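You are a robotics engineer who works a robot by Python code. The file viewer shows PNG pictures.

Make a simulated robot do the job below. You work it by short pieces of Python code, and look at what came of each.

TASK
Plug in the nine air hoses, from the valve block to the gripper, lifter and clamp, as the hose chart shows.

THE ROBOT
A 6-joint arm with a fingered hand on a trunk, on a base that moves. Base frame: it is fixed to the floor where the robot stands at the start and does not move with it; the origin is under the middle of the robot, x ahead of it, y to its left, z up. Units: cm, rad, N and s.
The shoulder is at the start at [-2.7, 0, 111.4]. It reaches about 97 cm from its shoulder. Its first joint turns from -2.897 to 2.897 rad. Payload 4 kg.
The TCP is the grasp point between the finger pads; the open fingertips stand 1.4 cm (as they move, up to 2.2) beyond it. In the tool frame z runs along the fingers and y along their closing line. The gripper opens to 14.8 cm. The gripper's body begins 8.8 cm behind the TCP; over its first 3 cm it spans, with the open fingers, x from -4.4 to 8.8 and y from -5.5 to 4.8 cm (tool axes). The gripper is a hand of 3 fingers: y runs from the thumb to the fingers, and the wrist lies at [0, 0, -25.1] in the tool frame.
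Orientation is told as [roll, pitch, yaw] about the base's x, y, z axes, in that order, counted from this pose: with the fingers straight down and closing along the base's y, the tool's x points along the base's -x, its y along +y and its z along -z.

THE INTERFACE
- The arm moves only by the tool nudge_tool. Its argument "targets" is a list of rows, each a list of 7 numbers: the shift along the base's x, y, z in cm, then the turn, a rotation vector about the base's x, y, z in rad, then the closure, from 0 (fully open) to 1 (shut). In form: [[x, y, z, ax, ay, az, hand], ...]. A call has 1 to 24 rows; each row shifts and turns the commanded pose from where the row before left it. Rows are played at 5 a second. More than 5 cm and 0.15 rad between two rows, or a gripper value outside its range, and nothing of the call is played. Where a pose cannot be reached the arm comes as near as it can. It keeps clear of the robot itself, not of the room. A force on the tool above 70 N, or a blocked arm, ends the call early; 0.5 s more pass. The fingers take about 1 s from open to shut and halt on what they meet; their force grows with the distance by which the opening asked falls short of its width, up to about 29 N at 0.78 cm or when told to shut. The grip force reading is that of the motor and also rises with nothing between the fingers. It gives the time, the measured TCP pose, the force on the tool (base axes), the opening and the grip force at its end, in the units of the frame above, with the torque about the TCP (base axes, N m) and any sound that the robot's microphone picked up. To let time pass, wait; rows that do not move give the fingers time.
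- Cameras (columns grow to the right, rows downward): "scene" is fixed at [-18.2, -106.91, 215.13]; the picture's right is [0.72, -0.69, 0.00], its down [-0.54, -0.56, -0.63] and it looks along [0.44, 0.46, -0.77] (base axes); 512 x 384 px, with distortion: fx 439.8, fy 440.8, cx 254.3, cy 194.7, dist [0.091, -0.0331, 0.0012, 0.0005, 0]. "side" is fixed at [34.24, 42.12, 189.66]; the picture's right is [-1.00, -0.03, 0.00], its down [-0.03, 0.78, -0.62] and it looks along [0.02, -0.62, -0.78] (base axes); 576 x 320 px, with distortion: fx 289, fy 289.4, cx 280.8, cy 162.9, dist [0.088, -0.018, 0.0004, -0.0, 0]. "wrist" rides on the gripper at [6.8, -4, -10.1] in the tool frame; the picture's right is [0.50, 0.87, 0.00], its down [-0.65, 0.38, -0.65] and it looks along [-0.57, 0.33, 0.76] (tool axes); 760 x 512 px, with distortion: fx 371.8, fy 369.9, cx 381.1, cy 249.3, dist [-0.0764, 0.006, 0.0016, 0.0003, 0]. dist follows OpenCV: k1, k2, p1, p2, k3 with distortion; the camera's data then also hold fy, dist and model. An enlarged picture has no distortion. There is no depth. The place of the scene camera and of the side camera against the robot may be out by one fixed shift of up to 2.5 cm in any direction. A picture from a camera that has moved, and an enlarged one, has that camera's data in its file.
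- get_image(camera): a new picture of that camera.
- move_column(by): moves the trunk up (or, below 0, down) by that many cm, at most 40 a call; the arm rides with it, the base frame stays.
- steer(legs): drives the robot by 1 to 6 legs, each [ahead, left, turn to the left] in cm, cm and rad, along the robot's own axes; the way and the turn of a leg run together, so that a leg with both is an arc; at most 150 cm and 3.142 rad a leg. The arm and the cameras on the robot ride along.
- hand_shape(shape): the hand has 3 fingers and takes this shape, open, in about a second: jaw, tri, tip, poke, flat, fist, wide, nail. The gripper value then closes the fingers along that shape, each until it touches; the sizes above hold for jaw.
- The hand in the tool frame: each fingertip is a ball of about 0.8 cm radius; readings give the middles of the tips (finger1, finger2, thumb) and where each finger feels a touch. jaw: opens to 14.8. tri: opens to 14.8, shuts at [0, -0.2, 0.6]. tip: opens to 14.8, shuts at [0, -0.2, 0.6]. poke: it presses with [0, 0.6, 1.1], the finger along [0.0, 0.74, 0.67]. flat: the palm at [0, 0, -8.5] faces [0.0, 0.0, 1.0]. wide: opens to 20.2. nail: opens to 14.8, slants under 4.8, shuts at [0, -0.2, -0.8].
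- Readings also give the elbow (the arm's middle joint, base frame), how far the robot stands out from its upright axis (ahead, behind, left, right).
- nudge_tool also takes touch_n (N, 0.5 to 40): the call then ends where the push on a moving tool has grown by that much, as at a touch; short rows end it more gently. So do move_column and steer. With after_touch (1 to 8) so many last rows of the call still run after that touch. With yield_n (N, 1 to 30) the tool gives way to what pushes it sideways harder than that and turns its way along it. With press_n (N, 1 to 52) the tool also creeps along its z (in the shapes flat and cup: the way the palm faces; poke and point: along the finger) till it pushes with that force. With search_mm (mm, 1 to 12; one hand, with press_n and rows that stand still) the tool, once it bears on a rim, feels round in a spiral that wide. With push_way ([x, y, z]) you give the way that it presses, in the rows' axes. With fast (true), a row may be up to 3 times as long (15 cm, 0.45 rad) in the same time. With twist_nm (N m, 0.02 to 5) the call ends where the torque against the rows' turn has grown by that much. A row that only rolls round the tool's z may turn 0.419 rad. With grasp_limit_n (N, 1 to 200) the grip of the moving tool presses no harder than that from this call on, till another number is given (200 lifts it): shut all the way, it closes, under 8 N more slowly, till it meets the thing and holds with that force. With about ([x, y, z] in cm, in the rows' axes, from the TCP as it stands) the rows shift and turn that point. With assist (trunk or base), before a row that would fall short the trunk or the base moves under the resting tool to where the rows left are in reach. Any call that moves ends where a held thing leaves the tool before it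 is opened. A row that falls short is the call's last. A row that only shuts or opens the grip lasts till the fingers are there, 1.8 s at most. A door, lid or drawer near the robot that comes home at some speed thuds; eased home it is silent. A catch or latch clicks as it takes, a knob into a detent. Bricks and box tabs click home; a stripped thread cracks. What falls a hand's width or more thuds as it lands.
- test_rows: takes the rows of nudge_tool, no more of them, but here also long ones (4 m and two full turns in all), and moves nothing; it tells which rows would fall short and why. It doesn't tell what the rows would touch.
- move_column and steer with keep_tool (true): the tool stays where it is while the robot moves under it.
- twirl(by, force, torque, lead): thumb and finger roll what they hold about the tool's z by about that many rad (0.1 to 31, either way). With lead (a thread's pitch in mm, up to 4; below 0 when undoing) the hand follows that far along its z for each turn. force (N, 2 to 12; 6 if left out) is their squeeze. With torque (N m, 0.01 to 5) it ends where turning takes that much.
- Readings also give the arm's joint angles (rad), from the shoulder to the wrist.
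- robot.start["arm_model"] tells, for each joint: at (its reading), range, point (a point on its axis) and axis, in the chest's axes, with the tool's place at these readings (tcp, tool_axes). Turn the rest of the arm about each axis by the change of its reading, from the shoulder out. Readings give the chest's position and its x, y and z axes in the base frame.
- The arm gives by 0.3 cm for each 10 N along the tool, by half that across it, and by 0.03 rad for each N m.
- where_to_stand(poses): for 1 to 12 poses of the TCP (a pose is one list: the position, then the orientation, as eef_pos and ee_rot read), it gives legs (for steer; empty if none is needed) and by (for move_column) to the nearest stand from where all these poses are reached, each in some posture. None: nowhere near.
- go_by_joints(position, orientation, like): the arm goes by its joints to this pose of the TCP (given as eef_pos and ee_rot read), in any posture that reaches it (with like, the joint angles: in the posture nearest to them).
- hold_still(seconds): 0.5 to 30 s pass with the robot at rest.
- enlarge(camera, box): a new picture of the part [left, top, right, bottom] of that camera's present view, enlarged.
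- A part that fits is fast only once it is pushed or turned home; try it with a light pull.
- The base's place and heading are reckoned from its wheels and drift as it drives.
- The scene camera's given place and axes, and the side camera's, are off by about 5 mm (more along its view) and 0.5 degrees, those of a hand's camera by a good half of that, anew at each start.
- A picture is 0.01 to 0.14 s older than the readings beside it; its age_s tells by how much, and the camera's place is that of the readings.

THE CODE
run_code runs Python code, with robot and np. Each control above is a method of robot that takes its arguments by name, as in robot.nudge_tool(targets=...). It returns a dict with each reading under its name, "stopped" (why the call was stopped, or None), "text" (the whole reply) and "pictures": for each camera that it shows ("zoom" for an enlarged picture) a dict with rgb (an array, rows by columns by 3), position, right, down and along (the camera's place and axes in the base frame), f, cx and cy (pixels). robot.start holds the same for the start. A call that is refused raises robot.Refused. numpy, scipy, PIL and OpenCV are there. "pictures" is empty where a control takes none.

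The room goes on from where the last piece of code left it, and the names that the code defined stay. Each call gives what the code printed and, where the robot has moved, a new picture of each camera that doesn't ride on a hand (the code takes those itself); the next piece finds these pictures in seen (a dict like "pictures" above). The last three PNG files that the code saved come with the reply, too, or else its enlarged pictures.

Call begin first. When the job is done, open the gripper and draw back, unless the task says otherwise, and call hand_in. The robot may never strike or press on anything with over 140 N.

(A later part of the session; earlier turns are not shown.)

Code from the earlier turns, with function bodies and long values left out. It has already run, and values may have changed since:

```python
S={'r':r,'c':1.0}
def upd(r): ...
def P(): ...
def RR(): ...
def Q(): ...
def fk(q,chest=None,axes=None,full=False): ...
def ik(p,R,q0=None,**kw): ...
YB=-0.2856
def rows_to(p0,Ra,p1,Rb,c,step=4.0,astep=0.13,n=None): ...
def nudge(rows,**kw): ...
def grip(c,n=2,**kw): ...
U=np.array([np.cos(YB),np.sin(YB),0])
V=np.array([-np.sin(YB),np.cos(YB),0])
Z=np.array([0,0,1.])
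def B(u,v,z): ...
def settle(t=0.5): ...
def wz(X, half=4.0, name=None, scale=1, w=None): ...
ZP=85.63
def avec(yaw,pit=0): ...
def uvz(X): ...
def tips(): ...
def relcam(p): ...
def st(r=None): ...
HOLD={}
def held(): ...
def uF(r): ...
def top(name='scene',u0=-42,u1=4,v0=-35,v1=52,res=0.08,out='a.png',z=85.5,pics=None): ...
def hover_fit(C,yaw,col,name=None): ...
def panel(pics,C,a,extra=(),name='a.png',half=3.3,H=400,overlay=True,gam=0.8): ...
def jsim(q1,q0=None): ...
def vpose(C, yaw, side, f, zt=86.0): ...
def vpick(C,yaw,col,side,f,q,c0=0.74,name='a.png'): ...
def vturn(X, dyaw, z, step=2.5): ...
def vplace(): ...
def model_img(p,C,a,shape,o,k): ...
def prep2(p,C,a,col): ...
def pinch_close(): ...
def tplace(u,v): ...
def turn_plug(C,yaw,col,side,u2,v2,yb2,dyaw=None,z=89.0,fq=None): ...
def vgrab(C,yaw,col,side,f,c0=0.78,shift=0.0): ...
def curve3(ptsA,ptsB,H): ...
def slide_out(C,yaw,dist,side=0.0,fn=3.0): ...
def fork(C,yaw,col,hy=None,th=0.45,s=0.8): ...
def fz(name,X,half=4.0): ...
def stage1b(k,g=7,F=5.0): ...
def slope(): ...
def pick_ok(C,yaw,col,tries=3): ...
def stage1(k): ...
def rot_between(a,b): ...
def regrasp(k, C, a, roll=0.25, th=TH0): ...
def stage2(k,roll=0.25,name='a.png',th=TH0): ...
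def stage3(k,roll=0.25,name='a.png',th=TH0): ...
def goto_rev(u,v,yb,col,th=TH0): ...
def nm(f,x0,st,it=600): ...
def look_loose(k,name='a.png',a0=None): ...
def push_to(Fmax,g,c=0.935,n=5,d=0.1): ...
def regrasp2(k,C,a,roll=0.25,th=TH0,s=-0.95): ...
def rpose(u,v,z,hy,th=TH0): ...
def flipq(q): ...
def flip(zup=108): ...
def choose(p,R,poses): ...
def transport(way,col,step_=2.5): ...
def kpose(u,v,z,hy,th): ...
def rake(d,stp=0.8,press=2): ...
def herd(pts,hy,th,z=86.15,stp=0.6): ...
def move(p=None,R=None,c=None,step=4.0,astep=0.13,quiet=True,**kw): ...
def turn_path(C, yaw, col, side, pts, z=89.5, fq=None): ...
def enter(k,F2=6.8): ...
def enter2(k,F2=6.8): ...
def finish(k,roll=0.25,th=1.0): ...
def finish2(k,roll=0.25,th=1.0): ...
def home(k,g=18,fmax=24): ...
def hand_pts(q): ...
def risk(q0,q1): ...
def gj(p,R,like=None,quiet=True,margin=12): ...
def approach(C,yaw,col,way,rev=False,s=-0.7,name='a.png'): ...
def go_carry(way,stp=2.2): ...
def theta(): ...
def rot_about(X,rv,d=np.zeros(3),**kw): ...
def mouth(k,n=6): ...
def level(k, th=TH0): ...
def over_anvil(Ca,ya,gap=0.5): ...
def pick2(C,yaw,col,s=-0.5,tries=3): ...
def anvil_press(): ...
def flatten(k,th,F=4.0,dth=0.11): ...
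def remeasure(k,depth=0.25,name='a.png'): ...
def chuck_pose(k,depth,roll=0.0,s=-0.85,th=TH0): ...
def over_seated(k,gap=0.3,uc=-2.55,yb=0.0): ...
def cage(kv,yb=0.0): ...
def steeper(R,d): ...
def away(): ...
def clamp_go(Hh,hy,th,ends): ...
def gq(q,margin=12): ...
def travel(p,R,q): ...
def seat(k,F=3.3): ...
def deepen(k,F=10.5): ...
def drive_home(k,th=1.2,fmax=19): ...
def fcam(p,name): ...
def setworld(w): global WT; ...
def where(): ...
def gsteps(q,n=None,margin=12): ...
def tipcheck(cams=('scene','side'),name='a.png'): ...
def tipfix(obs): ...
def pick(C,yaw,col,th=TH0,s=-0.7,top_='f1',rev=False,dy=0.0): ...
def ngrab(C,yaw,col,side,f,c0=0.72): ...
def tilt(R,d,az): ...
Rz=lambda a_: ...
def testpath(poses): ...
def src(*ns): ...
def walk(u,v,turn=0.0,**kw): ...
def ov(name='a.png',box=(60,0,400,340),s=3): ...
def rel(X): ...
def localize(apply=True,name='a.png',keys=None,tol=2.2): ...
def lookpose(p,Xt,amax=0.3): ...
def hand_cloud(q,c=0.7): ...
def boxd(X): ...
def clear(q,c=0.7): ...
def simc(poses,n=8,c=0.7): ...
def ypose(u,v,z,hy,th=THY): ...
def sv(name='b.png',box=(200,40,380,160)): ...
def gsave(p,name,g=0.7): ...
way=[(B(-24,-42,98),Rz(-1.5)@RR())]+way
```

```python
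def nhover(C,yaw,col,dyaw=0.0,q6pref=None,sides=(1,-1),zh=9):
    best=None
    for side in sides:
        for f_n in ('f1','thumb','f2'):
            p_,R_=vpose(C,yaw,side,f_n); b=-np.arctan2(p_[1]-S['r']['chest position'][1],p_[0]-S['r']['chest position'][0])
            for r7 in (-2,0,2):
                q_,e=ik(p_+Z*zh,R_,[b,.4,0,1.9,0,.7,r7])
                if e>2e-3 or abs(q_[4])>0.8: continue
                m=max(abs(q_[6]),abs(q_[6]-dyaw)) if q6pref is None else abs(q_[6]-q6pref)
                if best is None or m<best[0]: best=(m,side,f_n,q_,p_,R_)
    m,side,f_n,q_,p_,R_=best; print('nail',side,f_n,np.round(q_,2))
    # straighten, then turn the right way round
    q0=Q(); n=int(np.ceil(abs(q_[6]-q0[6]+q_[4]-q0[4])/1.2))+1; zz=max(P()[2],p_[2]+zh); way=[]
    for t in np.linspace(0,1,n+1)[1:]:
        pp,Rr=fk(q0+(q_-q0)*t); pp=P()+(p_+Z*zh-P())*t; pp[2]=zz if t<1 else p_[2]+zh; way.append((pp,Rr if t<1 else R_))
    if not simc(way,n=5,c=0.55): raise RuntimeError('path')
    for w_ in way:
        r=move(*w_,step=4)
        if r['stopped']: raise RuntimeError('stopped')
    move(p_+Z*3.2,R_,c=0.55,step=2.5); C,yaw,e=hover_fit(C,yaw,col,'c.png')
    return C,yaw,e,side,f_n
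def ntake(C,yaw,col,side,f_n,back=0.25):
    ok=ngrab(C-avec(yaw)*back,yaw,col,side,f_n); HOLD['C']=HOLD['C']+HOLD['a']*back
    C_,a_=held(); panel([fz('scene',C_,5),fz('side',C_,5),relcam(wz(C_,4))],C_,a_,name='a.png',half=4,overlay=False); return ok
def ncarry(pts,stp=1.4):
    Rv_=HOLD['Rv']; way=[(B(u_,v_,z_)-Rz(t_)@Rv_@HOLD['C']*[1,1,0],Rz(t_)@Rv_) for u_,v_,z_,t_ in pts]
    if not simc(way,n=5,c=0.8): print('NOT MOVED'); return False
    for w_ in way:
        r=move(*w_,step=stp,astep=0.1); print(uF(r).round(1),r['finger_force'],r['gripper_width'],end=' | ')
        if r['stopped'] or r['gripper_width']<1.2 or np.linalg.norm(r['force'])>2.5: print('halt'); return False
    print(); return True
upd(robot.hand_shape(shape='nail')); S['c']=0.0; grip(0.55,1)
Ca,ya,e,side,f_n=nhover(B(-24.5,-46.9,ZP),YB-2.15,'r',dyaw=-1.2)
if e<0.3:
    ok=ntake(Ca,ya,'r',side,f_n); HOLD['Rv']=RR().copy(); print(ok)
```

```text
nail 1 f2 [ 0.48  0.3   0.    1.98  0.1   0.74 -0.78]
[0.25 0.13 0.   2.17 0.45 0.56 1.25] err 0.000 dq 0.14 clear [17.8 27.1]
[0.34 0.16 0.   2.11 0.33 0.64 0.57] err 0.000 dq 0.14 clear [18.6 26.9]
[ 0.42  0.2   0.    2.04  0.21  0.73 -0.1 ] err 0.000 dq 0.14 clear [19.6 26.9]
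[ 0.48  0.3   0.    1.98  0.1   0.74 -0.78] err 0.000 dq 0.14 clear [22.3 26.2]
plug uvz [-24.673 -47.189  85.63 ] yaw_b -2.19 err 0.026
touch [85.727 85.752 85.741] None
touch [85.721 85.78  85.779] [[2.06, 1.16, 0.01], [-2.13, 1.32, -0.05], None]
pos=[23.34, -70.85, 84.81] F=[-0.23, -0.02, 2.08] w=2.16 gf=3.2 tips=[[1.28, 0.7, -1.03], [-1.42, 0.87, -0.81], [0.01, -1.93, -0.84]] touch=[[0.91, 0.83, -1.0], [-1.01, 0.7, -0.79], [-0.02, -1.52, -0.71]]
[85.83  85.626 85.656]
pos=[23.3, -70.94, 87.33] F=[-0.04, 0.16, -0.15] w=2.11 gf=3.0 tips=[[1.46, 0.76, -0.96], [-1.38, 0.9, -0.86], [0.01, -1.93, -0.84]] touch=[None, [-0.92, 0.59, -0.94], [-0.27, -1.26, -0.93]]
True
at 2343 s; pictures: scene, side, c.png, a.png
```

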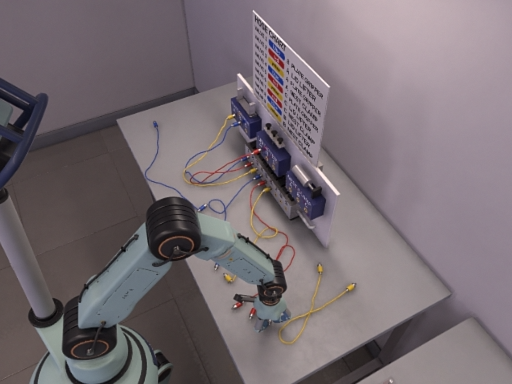

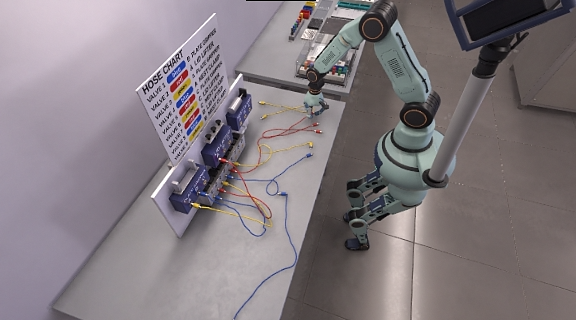

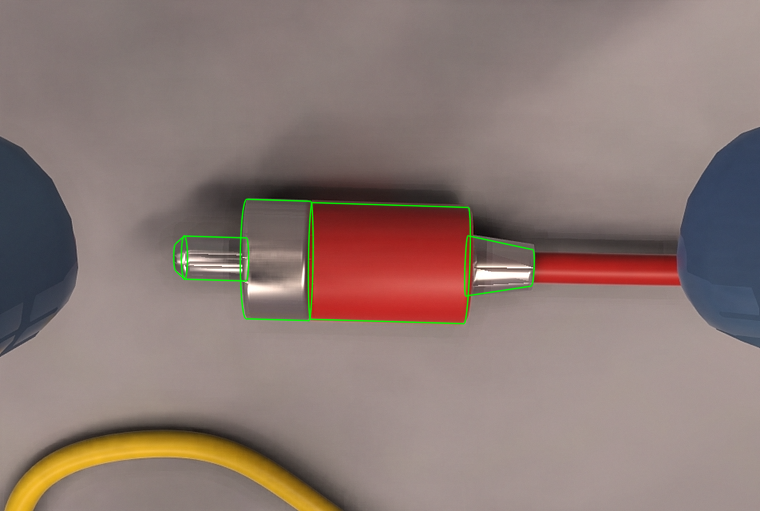

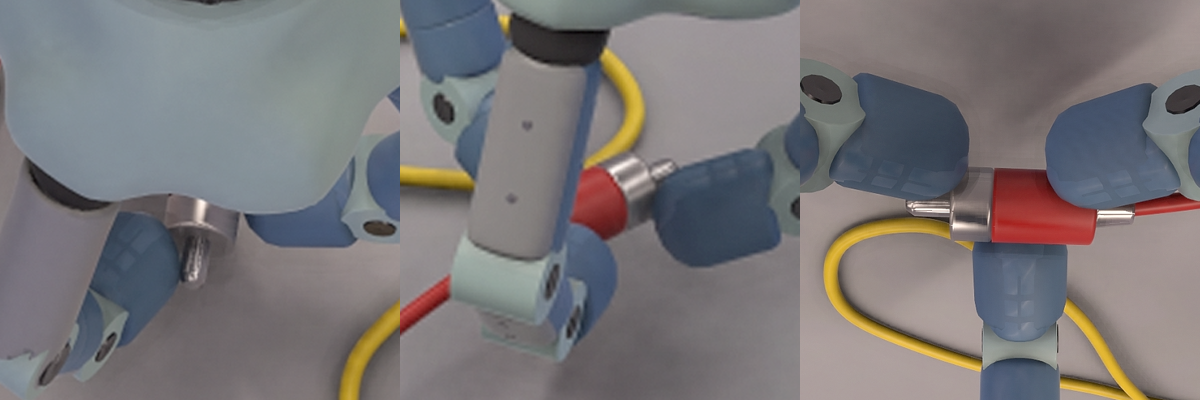

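```python
grip(1.0,2,grasp_limit_n=6); st()
ok=ncarry([(-25,-45,91,-0.1),(-28,-38,92,-0.6),(-29,-32.7,90,-0.95)])
if ok:
    Ca,ya=vplace(); print(uvz(Ca),ya-YB); move(P()+Z*6,step=3)
    move(B(-27,-44,98),step=3); settle()
top('side',-42,4,-55,12,0.06,'a.png')
```

```text
pos=[23.3, -70.94, 87.33] F=[-0.23, 0.08, -0.02] w=2.05 gf=4.0 tips=[[1.33, 0.67, -0.94], [-1.44, 0.77, -0.9], [0.01, -1.93, -0.84]] touch=[[0.88, 0.88, -0.89], [-0.82, 0.53, -0.87], [-0.34, -1.37, -0.93]]
[ 0.42  0.38  0.    2.02  0.09  0.61 -0.59] err 0.000 dq 0.03 clear [24.2 24.1]
[0.26 0.29 0.   2.13 0.06 0.59 0.09] err 0.000 dq 0.14 clear [23.7 23.7]
[0.13 0.32 0.   2.16 0.03 0.53 0.59] err 0.000 dq 0.10 clear [23.5 23.4]
[ 0.1 -0.4 -0.4] 4.2 2.01 | [ 0.2 -0.7 -0.2] 3.0 1.93 | [-0.5  0.3 -0.4] 4.3 1.9 | 
down -0.010000000000005116
[-29.274 -32.809  85.63 ] 3.1467488759478335
at 2358 s; pictures: scene, side, a.png
```

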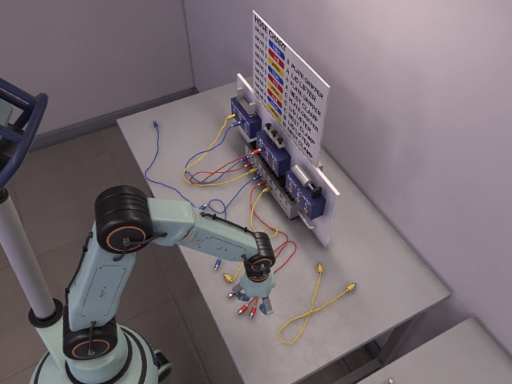

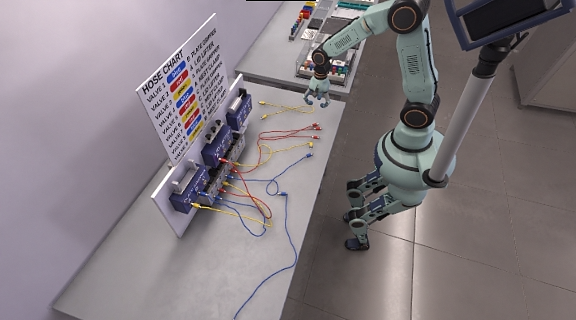

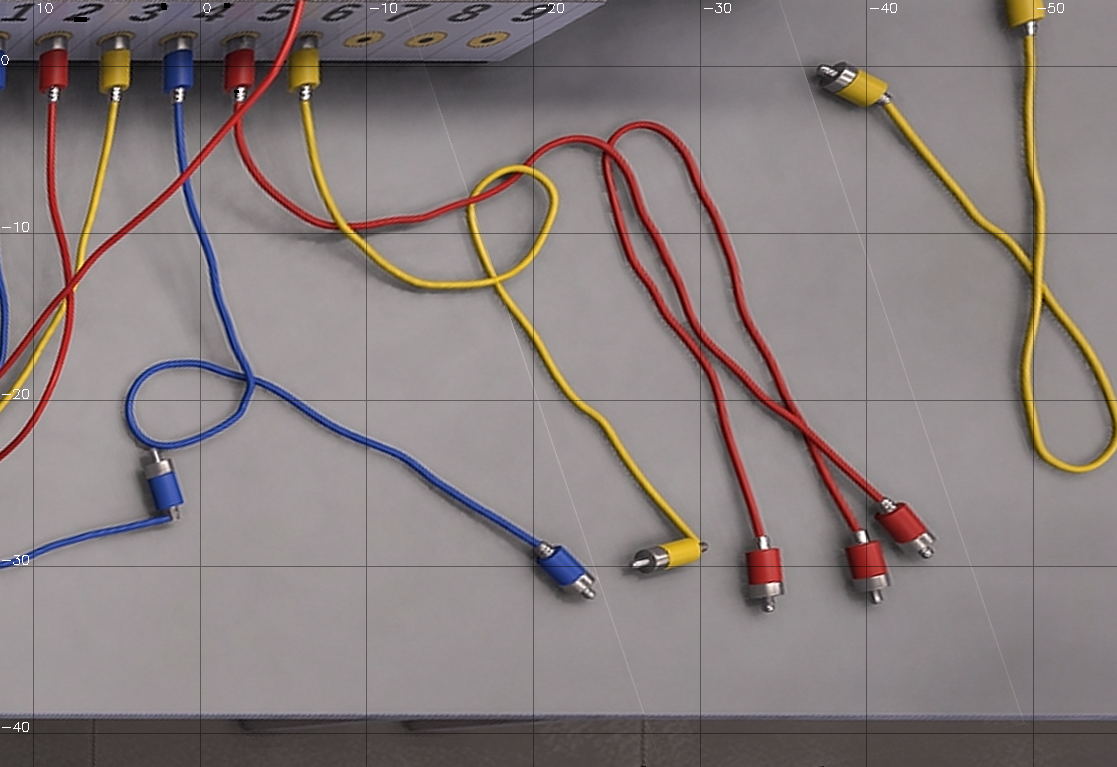

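```python
pz=wz(B(-28.5,-41,ZP),6); top(u0=-36,u1=-20,v0=-50,v1=-32,res=0.025,out='b.png',z=85.63,pics=[pz])
upd(robot.hand_shape(shape='poke')); S['c']=0.0
way=[kpose(-29.2,-41.5,93,0.8,0.3),kpose(-29.2,-41.5,86.2,0.8,0.3)]
if simc(way):
    move(*way[0],step=3)
    herd([(-29.1,-41.5),(-28.0,-42.0),(-26.0,-44.2)],0.8,0.3,z=86.2,stp=0.5)
    move(P()+Z*8+V*12+U*5,step=3); settle()
    top('scene',-38,-14,-58,-25,0.035,'a.png',z=85.63)
```

```text
[0.54 0.2  0.   2.31 0.77 0.5  1.37] err 0.000 dq 0.16 clear [22.8 27.7]
[0.53 0.38 0.   2.32 1.12 0.38 1.  ] err 0.000 dq 0.06 clear [27.2 33.4]
at 2374 s; pictures: scene, side, b.png, a.png
```

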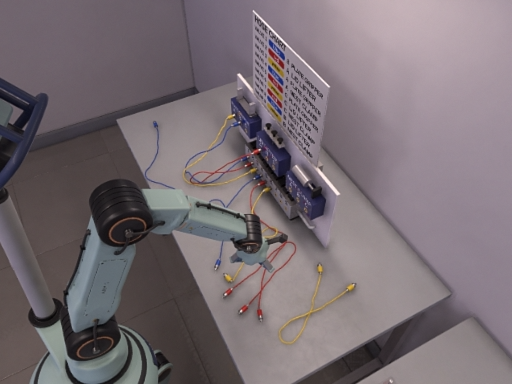

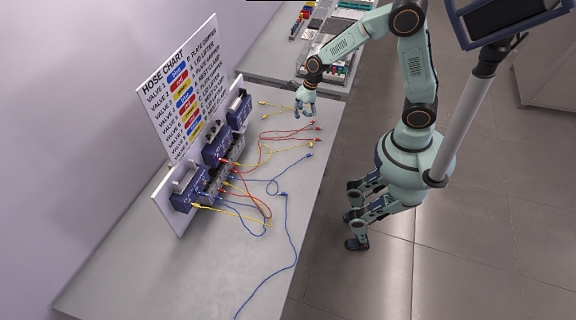

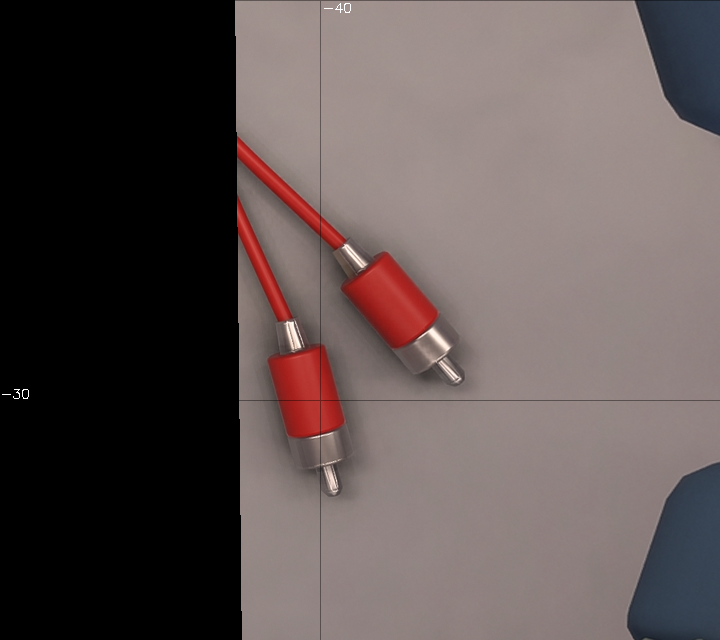

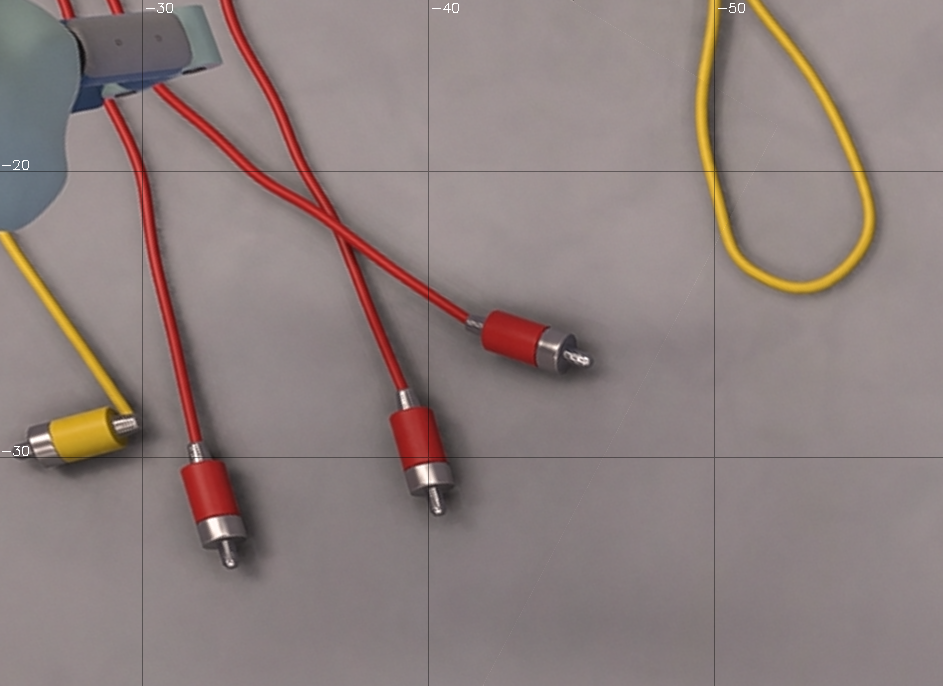

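```python
upd(robot.hand_shape(shape='nail')); S['c']=0.0; grip(0.55,1)
Ca,ya,e,side,f_n=nhover(B(-26,-43.6,ZP),YB-1.87,'r',q6pref=0.9,sides=(-1,))
if e<0.3:
    ok=ntake(Ca,ya,'r',side,f_n); HOLD['Rv']=RR().copy(); print(ok); grip(1.0,2,grasp_limit_n=6); st()
```

```text
nail -1 thumb [0.41 0.27 0.   2.02 0.09 0.72 0.06]
[0.32 0.2  0.   2.04 0.33 0.66 1.33] err 0.000 dq 0.13 clear [15.2 24.4]
[0.37 0.2  0.   2.02 0.2  0.73 0.7 ] err 0.000 dq 0.13 clear [16.5 25.1]
[0.41 0.27 0.   2.02 0.09 0.72 0.06] err 0.000 dq 0.13 clear [20.2 25.3]
plug uvz [-26.108 -43.835  85.63 ] yaw_b -1.89 err 0.102
touch [85.684 85.659 85.707] None
touch [85.664 85.639 85.687] None
pos=[23.24, -67.88, 84.86] F=[0.25, -0.06, 3.43] w=2.12 gf=2.5 tips=[[1.63, 0.91, -0.82], [-1.37, 0.84, -0.8], [0.01, -2.04, -0.78]] touch=[[1.36, 0.64, -0.34], [-1.22, 0.48, -0.31], [-0.07, -1.55, -0.52]]
[85.696 85.652 85.634]
pos=[23.58, -67.83, 87.31] F=[0.33, -0.15, -0.29] w=1.87 gf=3.0 tips=[[1.34, 0.76, -0.87], [-1.22, 0.73, -0.8], [0.02, -1.86, -0.74]] touch=[[1.12, 0.28, -0.88], [-1.06, 0.09, -0.89], [-0.09, -1.29, -0.79]]
True
pos=[23.58, -67.83, 87.31] F=[0.19, -0.16, -0.21] w=1.9 gf=4.2 tips=[[1.34, 0.76, -0.87], [-1.22, 0.69, -0.91], [0.03, -1.84, -0.84]] touch=[[1.11, 0.23, -0.94], [-1.18, 0.03, -0.86], [-0.12, -1.3, -0.88]]
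at 2394 s; pictures: scene, side, c.png, a.png
```

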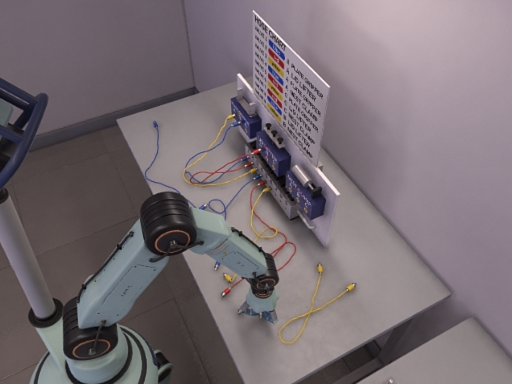

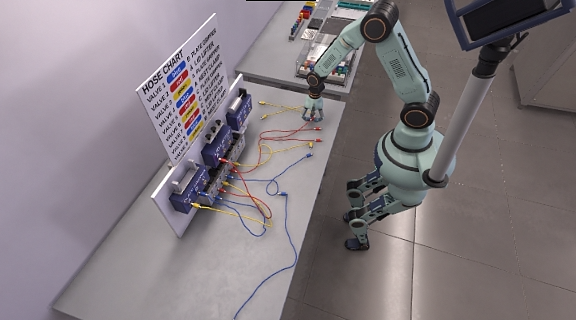

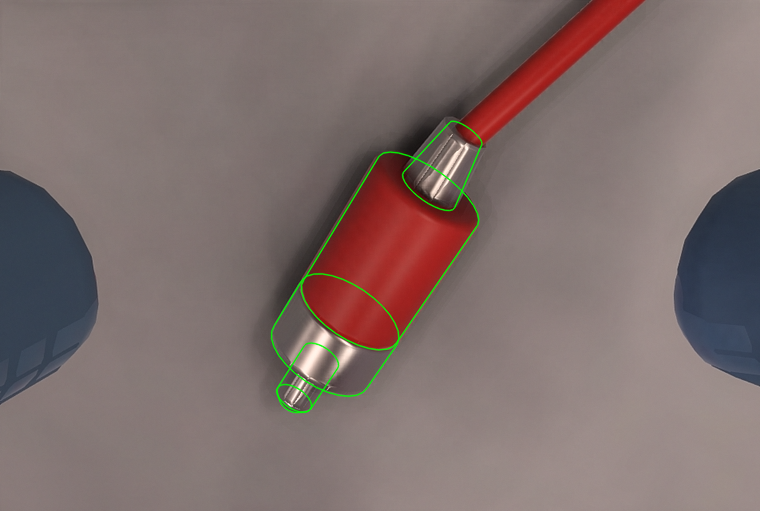

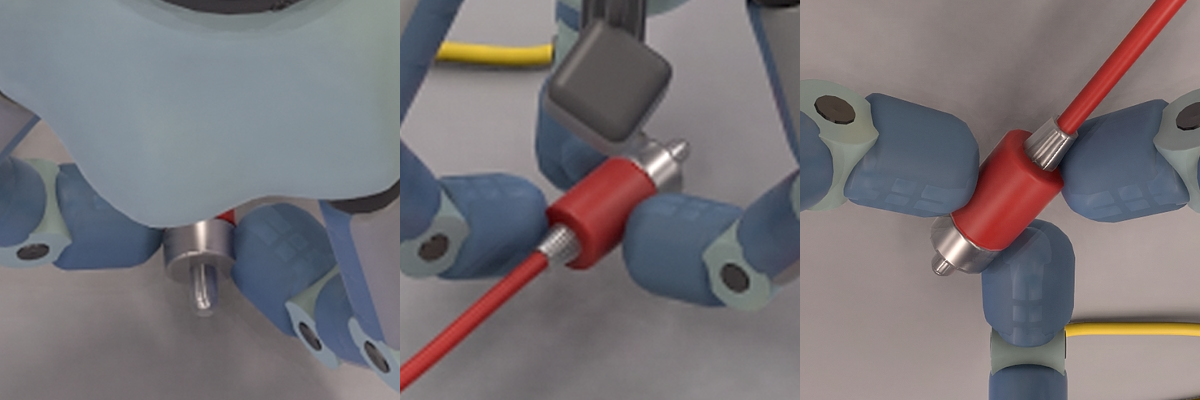

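```python
ok=ncarry([(-27,-43,97,-0.1),(-31,-34,110,-0.4),(-35,-24,118,-0.7)])
settle(); sv('a.png',(215,100,335,190)); ov('b.png',(190,160,330,300))
```

```text
[0.41 0.22 0.   2.05 0.1  0.74 0.18] err 0.000 dq 0.05 clear [23.6 24.3]
[ 0.2  -0.08  0.    2.02  0.04  1.06  0.74] err 0.000 dq 0.12 clear [23.8 27.2]
[-0.13 -0.2   0.    1.9  -0.02  1.28  1.39] err 0.000 dq 0.13 clear [25.8 32.5]
[ 1.   0.5 -0.3] 4.5 1.89 | [-0.4  1.1 -0.8] 4.6 1.89 | [-0.2 -0.2  0.3] 4.0 1.89 |
at 2401 s; pictures: scene, side, a.png, b.png
```

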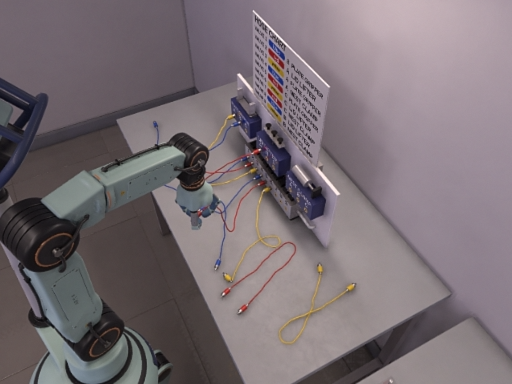

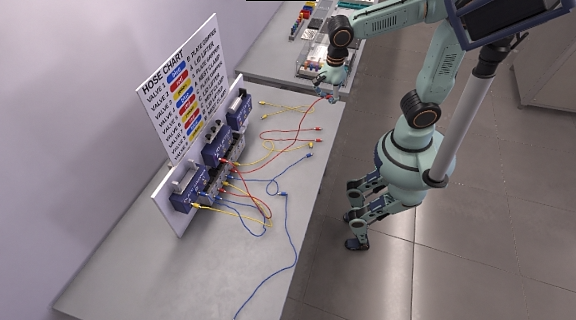

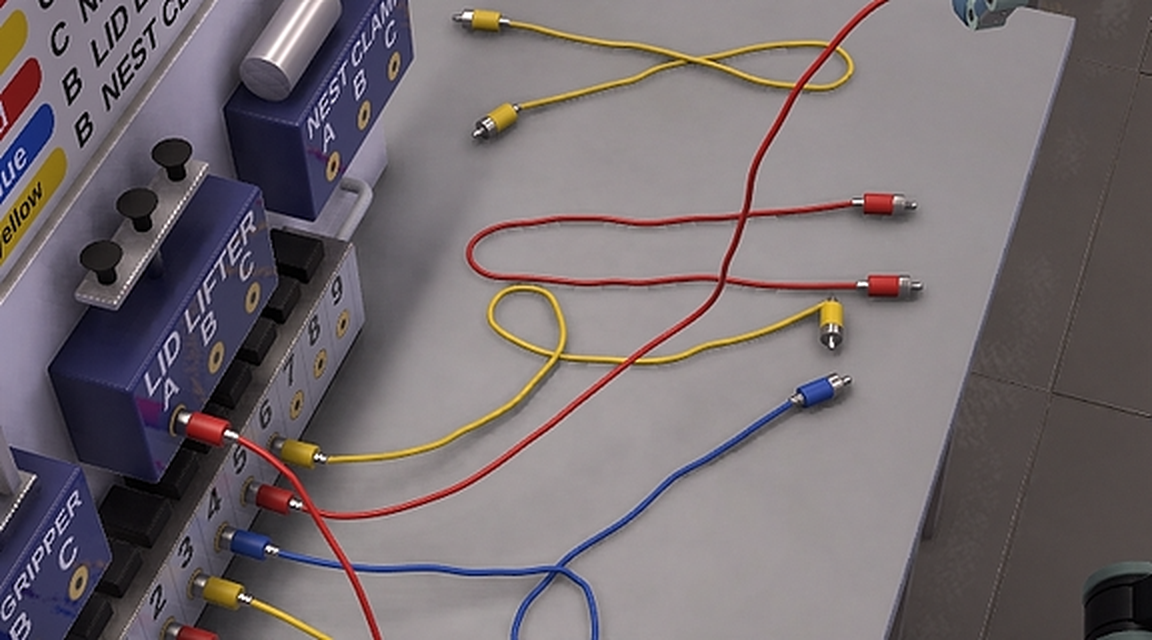

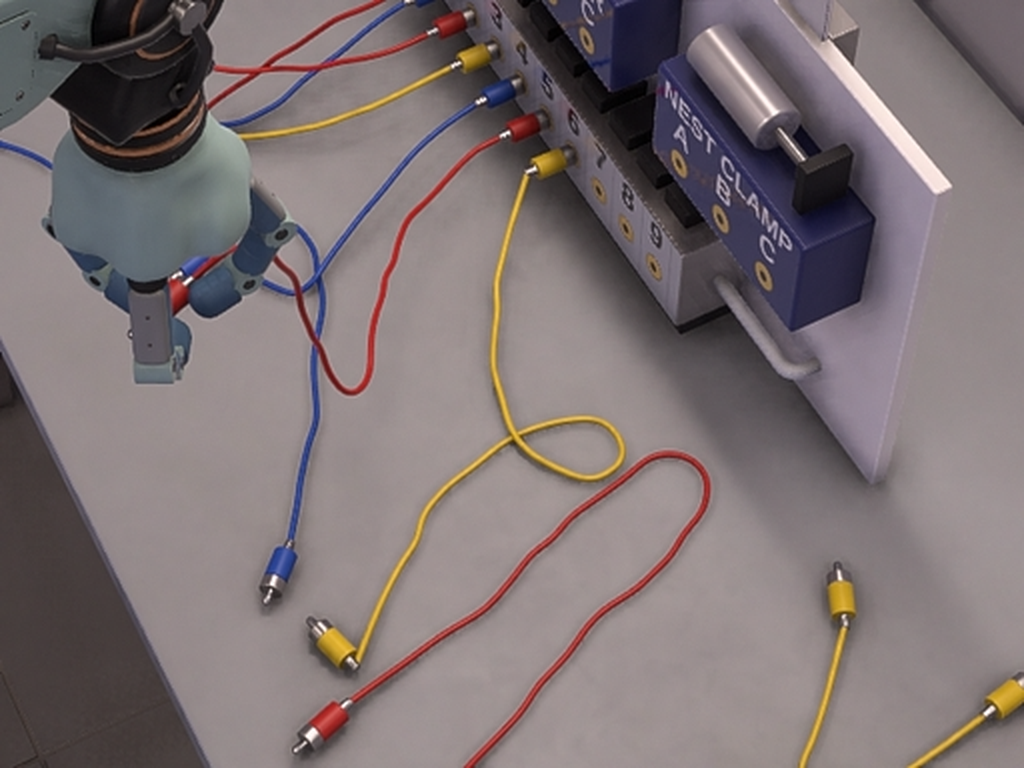

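```python
ok=ncarry([(-37,-8,120,0.4),(-35,-9,110,1.4),(-28,-12,100,2.0)])
settle(); sv('a.png',(215,100,365,210)); ov('b.png',(170,160,330,310))
```

```text
[-0.55  0.    0.    1.64 -0.07  1.37  0.72] err 0.000 dq 0.15 clear [30.9 34.6]
[-0.49  0.08  0.    1.82 -0.07  1.11 -0.33] err 0.000 dq 0.21 clear [28.6 34.1]
[-0.33  0.29  0.    1.83 -0.05  0.89 -1.08] err 0.000 dq 0.15 clear [22.8 25.3]
[-0.1 -0.4 -0.1] 4.3 1.89 | [0.4 0.  0. ] 4.3 1.89 | [-0.  -0.7 -0.1] 4.0 1.89 |
at 2410 s; pictures: scene, side, a.png, b.png
```

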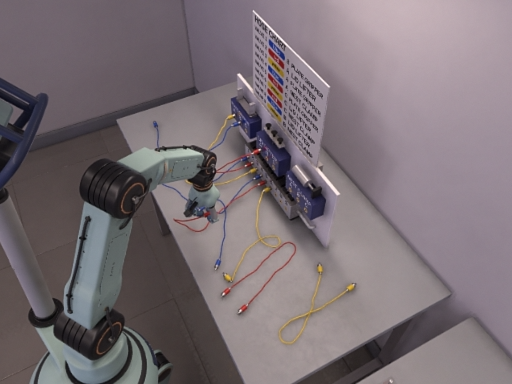

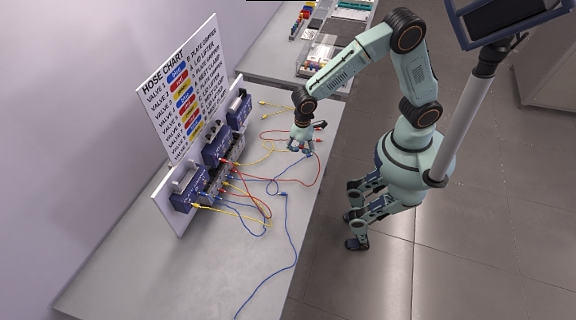

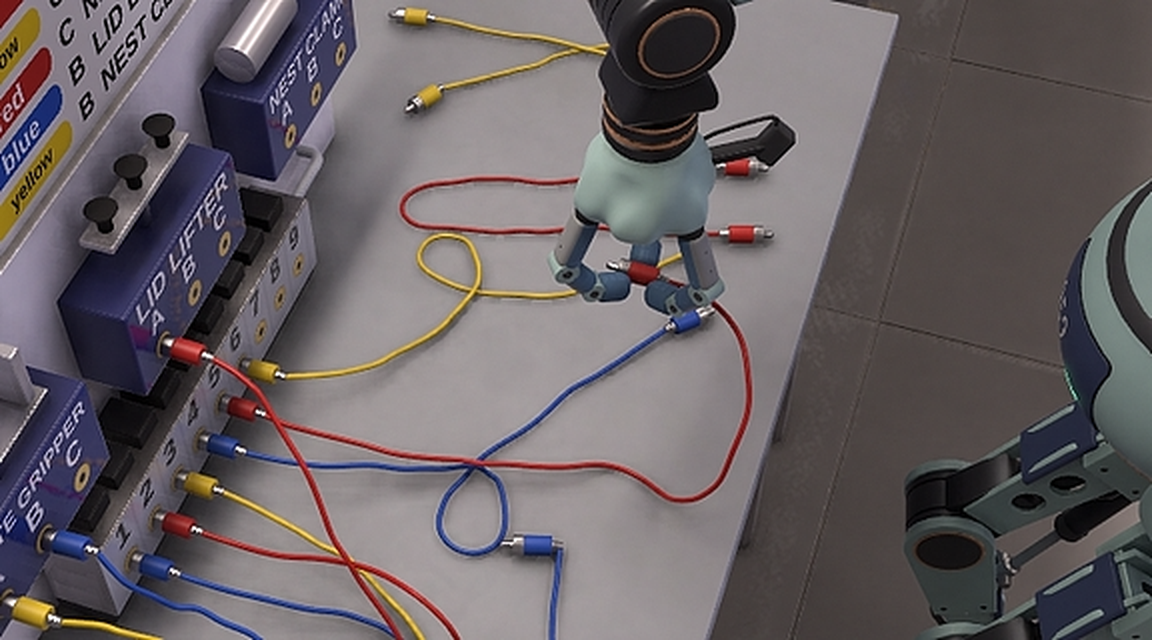

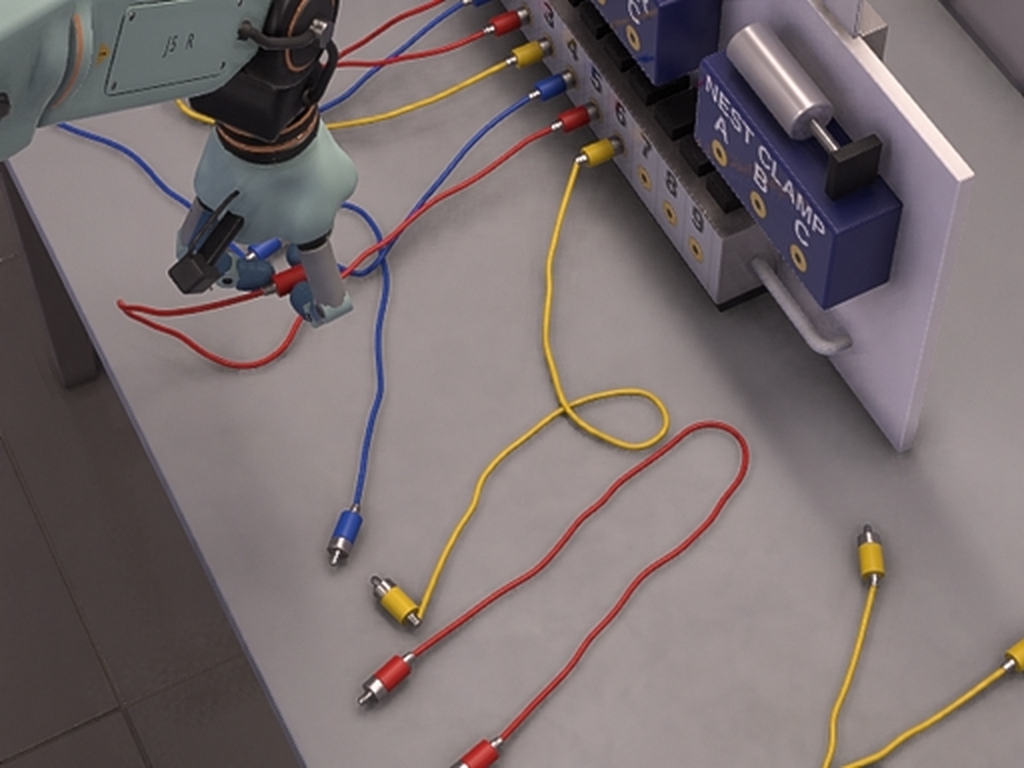

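```python
ok=ncarry([(-22,-12,93,1.9),(-18,-12,88.5,1.85)])
if ok:
    Cn,yn=vplace(); move(P(),c=0.55); Cn,yn,e=hover_fit(Cn,yn,'r','c.png'); move(P()+Z*8,step=3)
    move(B(-26,-45,110),step=4); settle()
top('side',-42,4,-55,30,0.07,'a.png')
```

```text
[-0.26  0.5   0.    1.68 -0.04  0.82 -1.05] err 0.000 dq 0.05 clear [16.6 17.2]
[-0.23  0.65  0.    1.55 -0.04  0.81 -1.04] err 0.000 dq 0.03 clear [12.4 12.4]
[ 0.2 -0.4 -0.9] 4.1 1.89 | [-0.1 -0.4  0.5] 4.5 1.89 | 
down 0.09000000000000341
plug uvz [-13.494  -8.971  85.63 ] yaw_b -2.57 err 0.000
at 2425 s; pictures: scene, side, c.png, a.png
```

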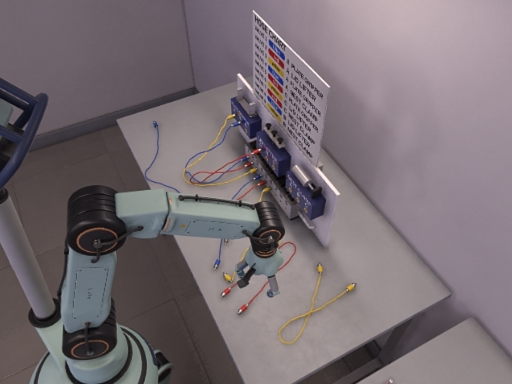

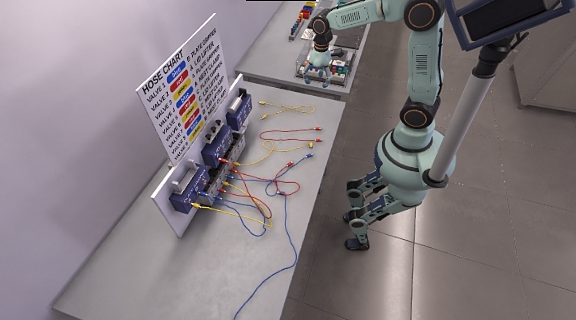

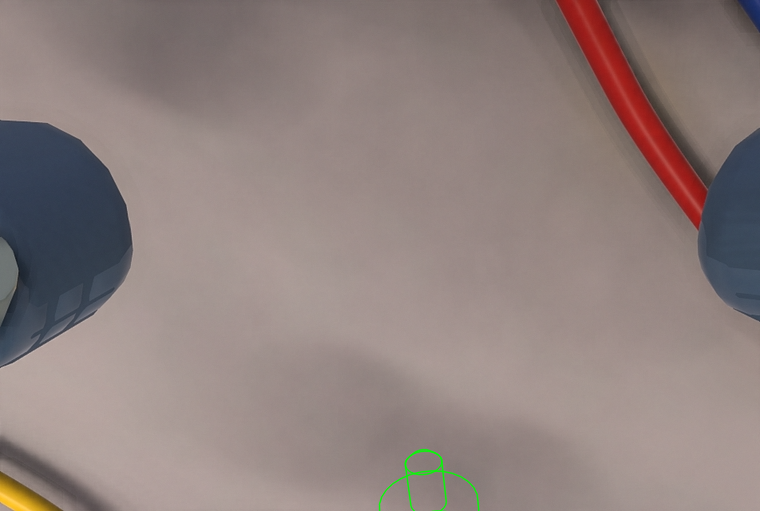

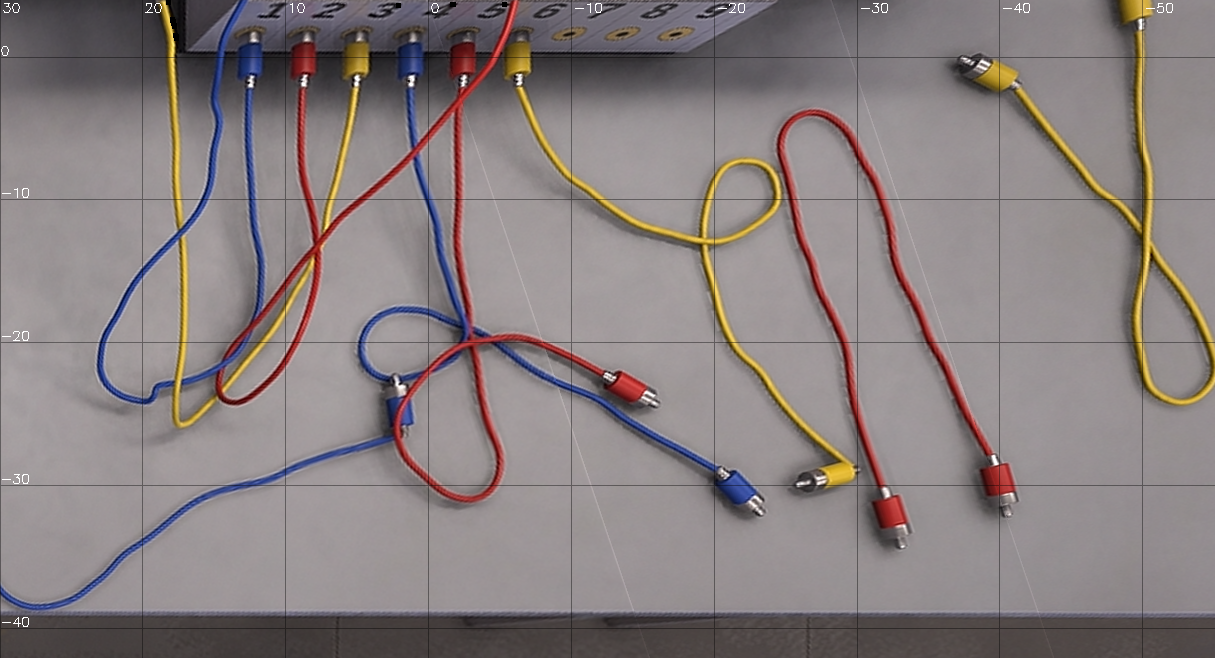

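```python
Ca,ya,e,side,f_n=nhover(B(-23.2,-14.2,ZP),YB-2.05,'r',q6pref=0.0,sides=(-1,))
pz=wz(Ca,6); top(u0=-30,u1=-14,v0=-22,v1=-4,res=0.025,out='b.png',z=85.3,pics=[pz])
```

```text
nail -1 thumb [-0.22  0.41  0.    1.76 -0.04  0.83  0.97]
[ 0.27  0.07  0.    1.83  0.04  1.12 -1.07] err 0.000 dq 0.14 clear [19.6 27.8]
[ 0.08  0.1   0.    1.78  0.01  1.13 -0.37] err 0.000 dq 0.14 clear [18.5 24.4]
[-0.09  0.16  0.    1.7  -0.02  1.15  0.31] err 0.000 dq 0.14 clear [18.5 22.9]
[-0.22  0.41  0.    1.76 -0.04  0.83  0.97] err 0.000 dq 0.13 clear [16.7 18.9]
plug uvz [-23.446 -13.832  85.63 ] yaw_b -2.09 err 0.089
at 2432 s; pictures: scene, side, c.png, b.png
```

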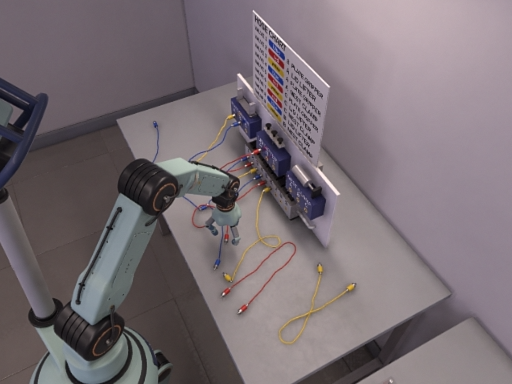

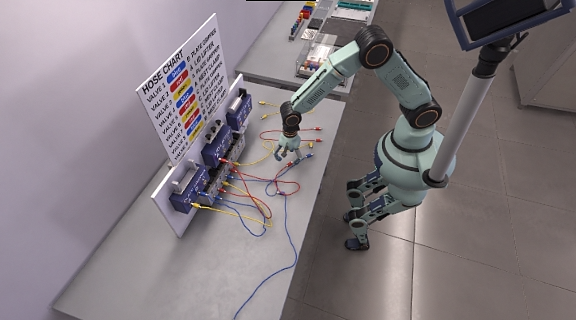

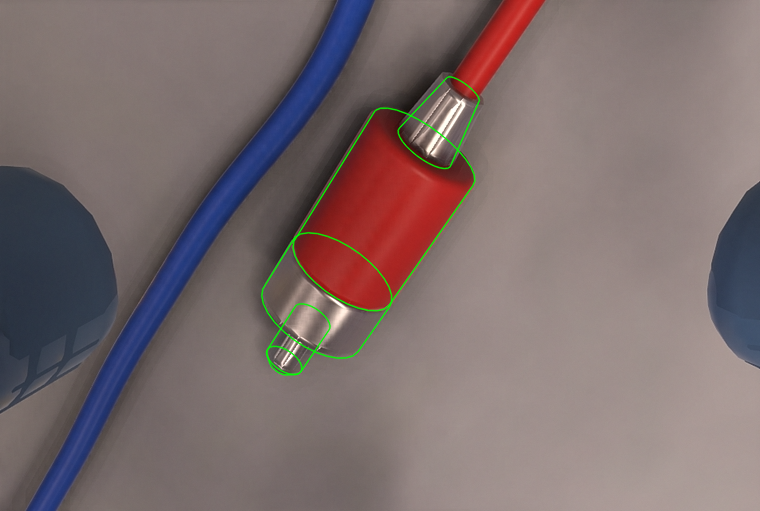

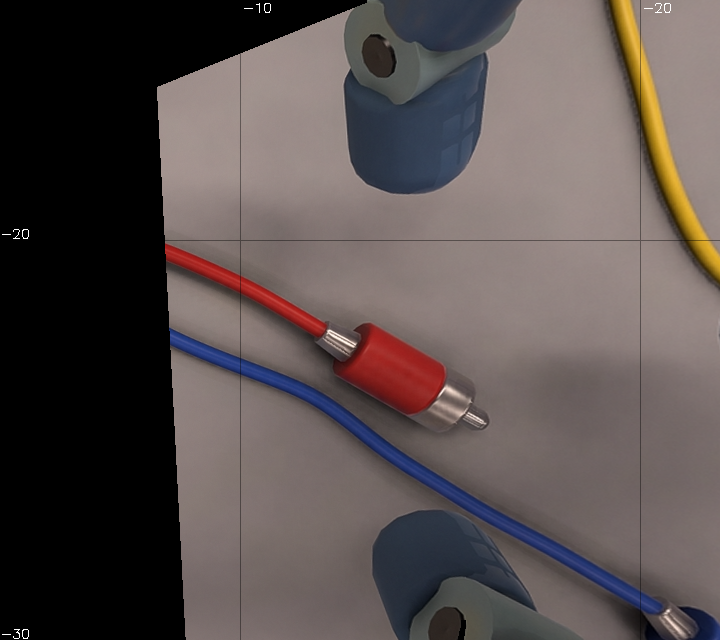

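```python
lat=avec(ya+np.pi/2); Cb_=Ca-avec(ya)*0.25
p_,R_=vpose(Cb_,ya,side,f_n); p_[2]=85.42
move(p_+Z*1.8,R_,c=0.72); r=move(p_,R_,step=0.4,touch_n=3); print(tips()[:,2])
if not r['stopped']:
    r=move(p_+lat*2.6,R_,c=0.785,step=0.35); settle()
    panel([fz('side',Cb_+lat*2.6,5),relcam(wz(Cb_+lat*2.6,4))],Ca+lat*2.6,avec(ya),name='a.png',half=4)
```

```text
[86.162 86.192 86.116]
at 2437 s; pictures: scene, side, a.png
```

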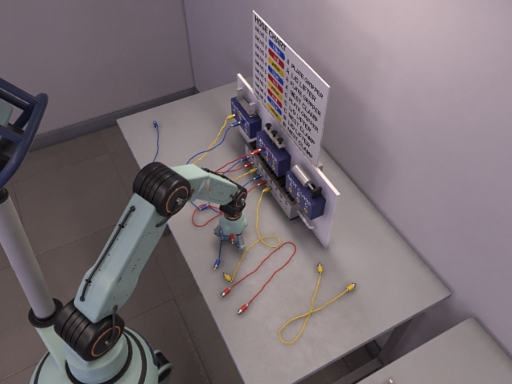

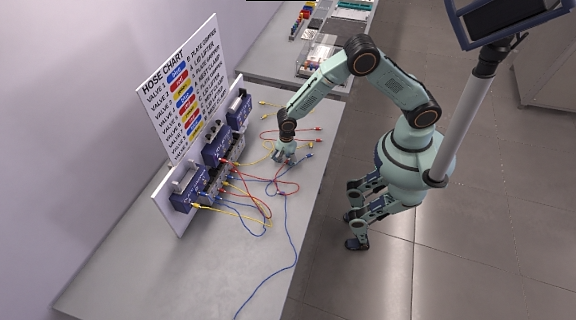

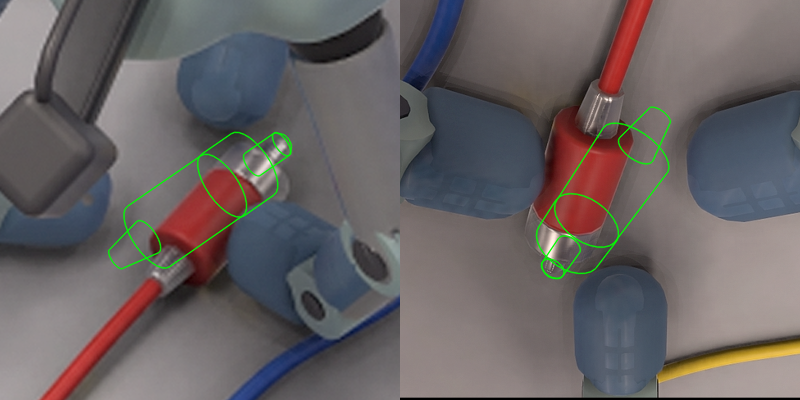

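```python
Ca,ya,e=hover_fit(Ca+lat*2.1,ya+0.35,'r','c.png')
def nclose(C,yaw,col,side,f_n,c0=0.775):
    p,R=vpose(C-avec(yaw)*0.25,yaw,side,f_n); p[2]=P()[2]; move(p+avec(yaw+side*np.pi/2)*0.25*-1,R,c=c0,step=0.4,astep=0.08)
    p[2]=85.0; r=nudge(rows_to(P(),RR(),p-Z*0.8,R,c0,step=0.3),touch_n=2.5); print('touch',tips()[:,2],r.get('touch'))
    r=nudge([[0,0,0,0,0,0,c0]]*3,press_n=3,push_way=[0,0,-1])
    r=nudge([[0,0,0,0,0,0,1.0]]*4,press_n=3,push_way=[0,0,-1],grasp_limit_n=5); st()
    HOLD['C']=RR().T@(C-P()); HOLD['a']=RR().T@avec(yaw); HOLD['col']=col; HOLD['z']=P()[2]
    r=move(P()+Z*2.4,step=0.8); settle(); st(); HOLD['Rv']=RR().copy()
    C_,a_=held(); panel([fz('scene',C_,5),fz('side',C_,5),relcam(wz(C_,4))],C_,a_,name='a.png',half=4,overlay=False)
    return S['r']['gripper_width']>1.2
if e<0.3 and nclose(Ca,ya,'r',side,f_n):
    t_=-0.85-(ya-YB)
    ok=ncarry([(-17,-11,88.5,t_*0.7),(-15.5,-8.5,88,t_)]); settle(); sv('b.png',(215,120,335,210))
```

```text
plug uvz [-21.642 -14.808  85.63 ] yaw_b -1.87 err 0.068
touch [85.821 85.864 85.795] [None, None, [0.03, -2.41, -0.02]]
pos=[35.6, -41.0, 84.89] F=[-0.09, 0.03, 2.91] w=1.91 gf=5.3 tips=[[1.34, 0.79, -0.85], [-1.27, 0.77, -0.83], [-0.03, -1.82, -0.95]] touch=[[0.85, 0.41, -0.85], [-1.12, 0.07, -0.88], [-0.07, -1.33, -0.51]]
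pos=[35.63, -41.12, 87.06] F=[0.02, 0.14, 0.01] w=1.74 gf=3.0 tips=[[1.33, 0.87, -0.8], [-1.27, 0.78, -0.86], [-0.02, -1.77, -0.83]] touch=[[0.98, 0.4, -0.88], [-1.04, 0.17, -0.83], [-0.03, -1.23, -0.96]]
[-0.23  0.69  0.    1.47 -0.05  0.84  0.09] err 0.000 dq 0.14 clear [11.3 11.1]
[-0.26  0.76  0.    1.36 -0.05  0.89 -0.19] err 0.000 dq 0.06 clear [9.2 9.8]
[-0.   0.4  0. ] 3.5 1.77 | [0.5 0.1 0.4] 2.9 1.77 |
at 2448 s; pictures: scene, side, c.png, a.png, b.png
```

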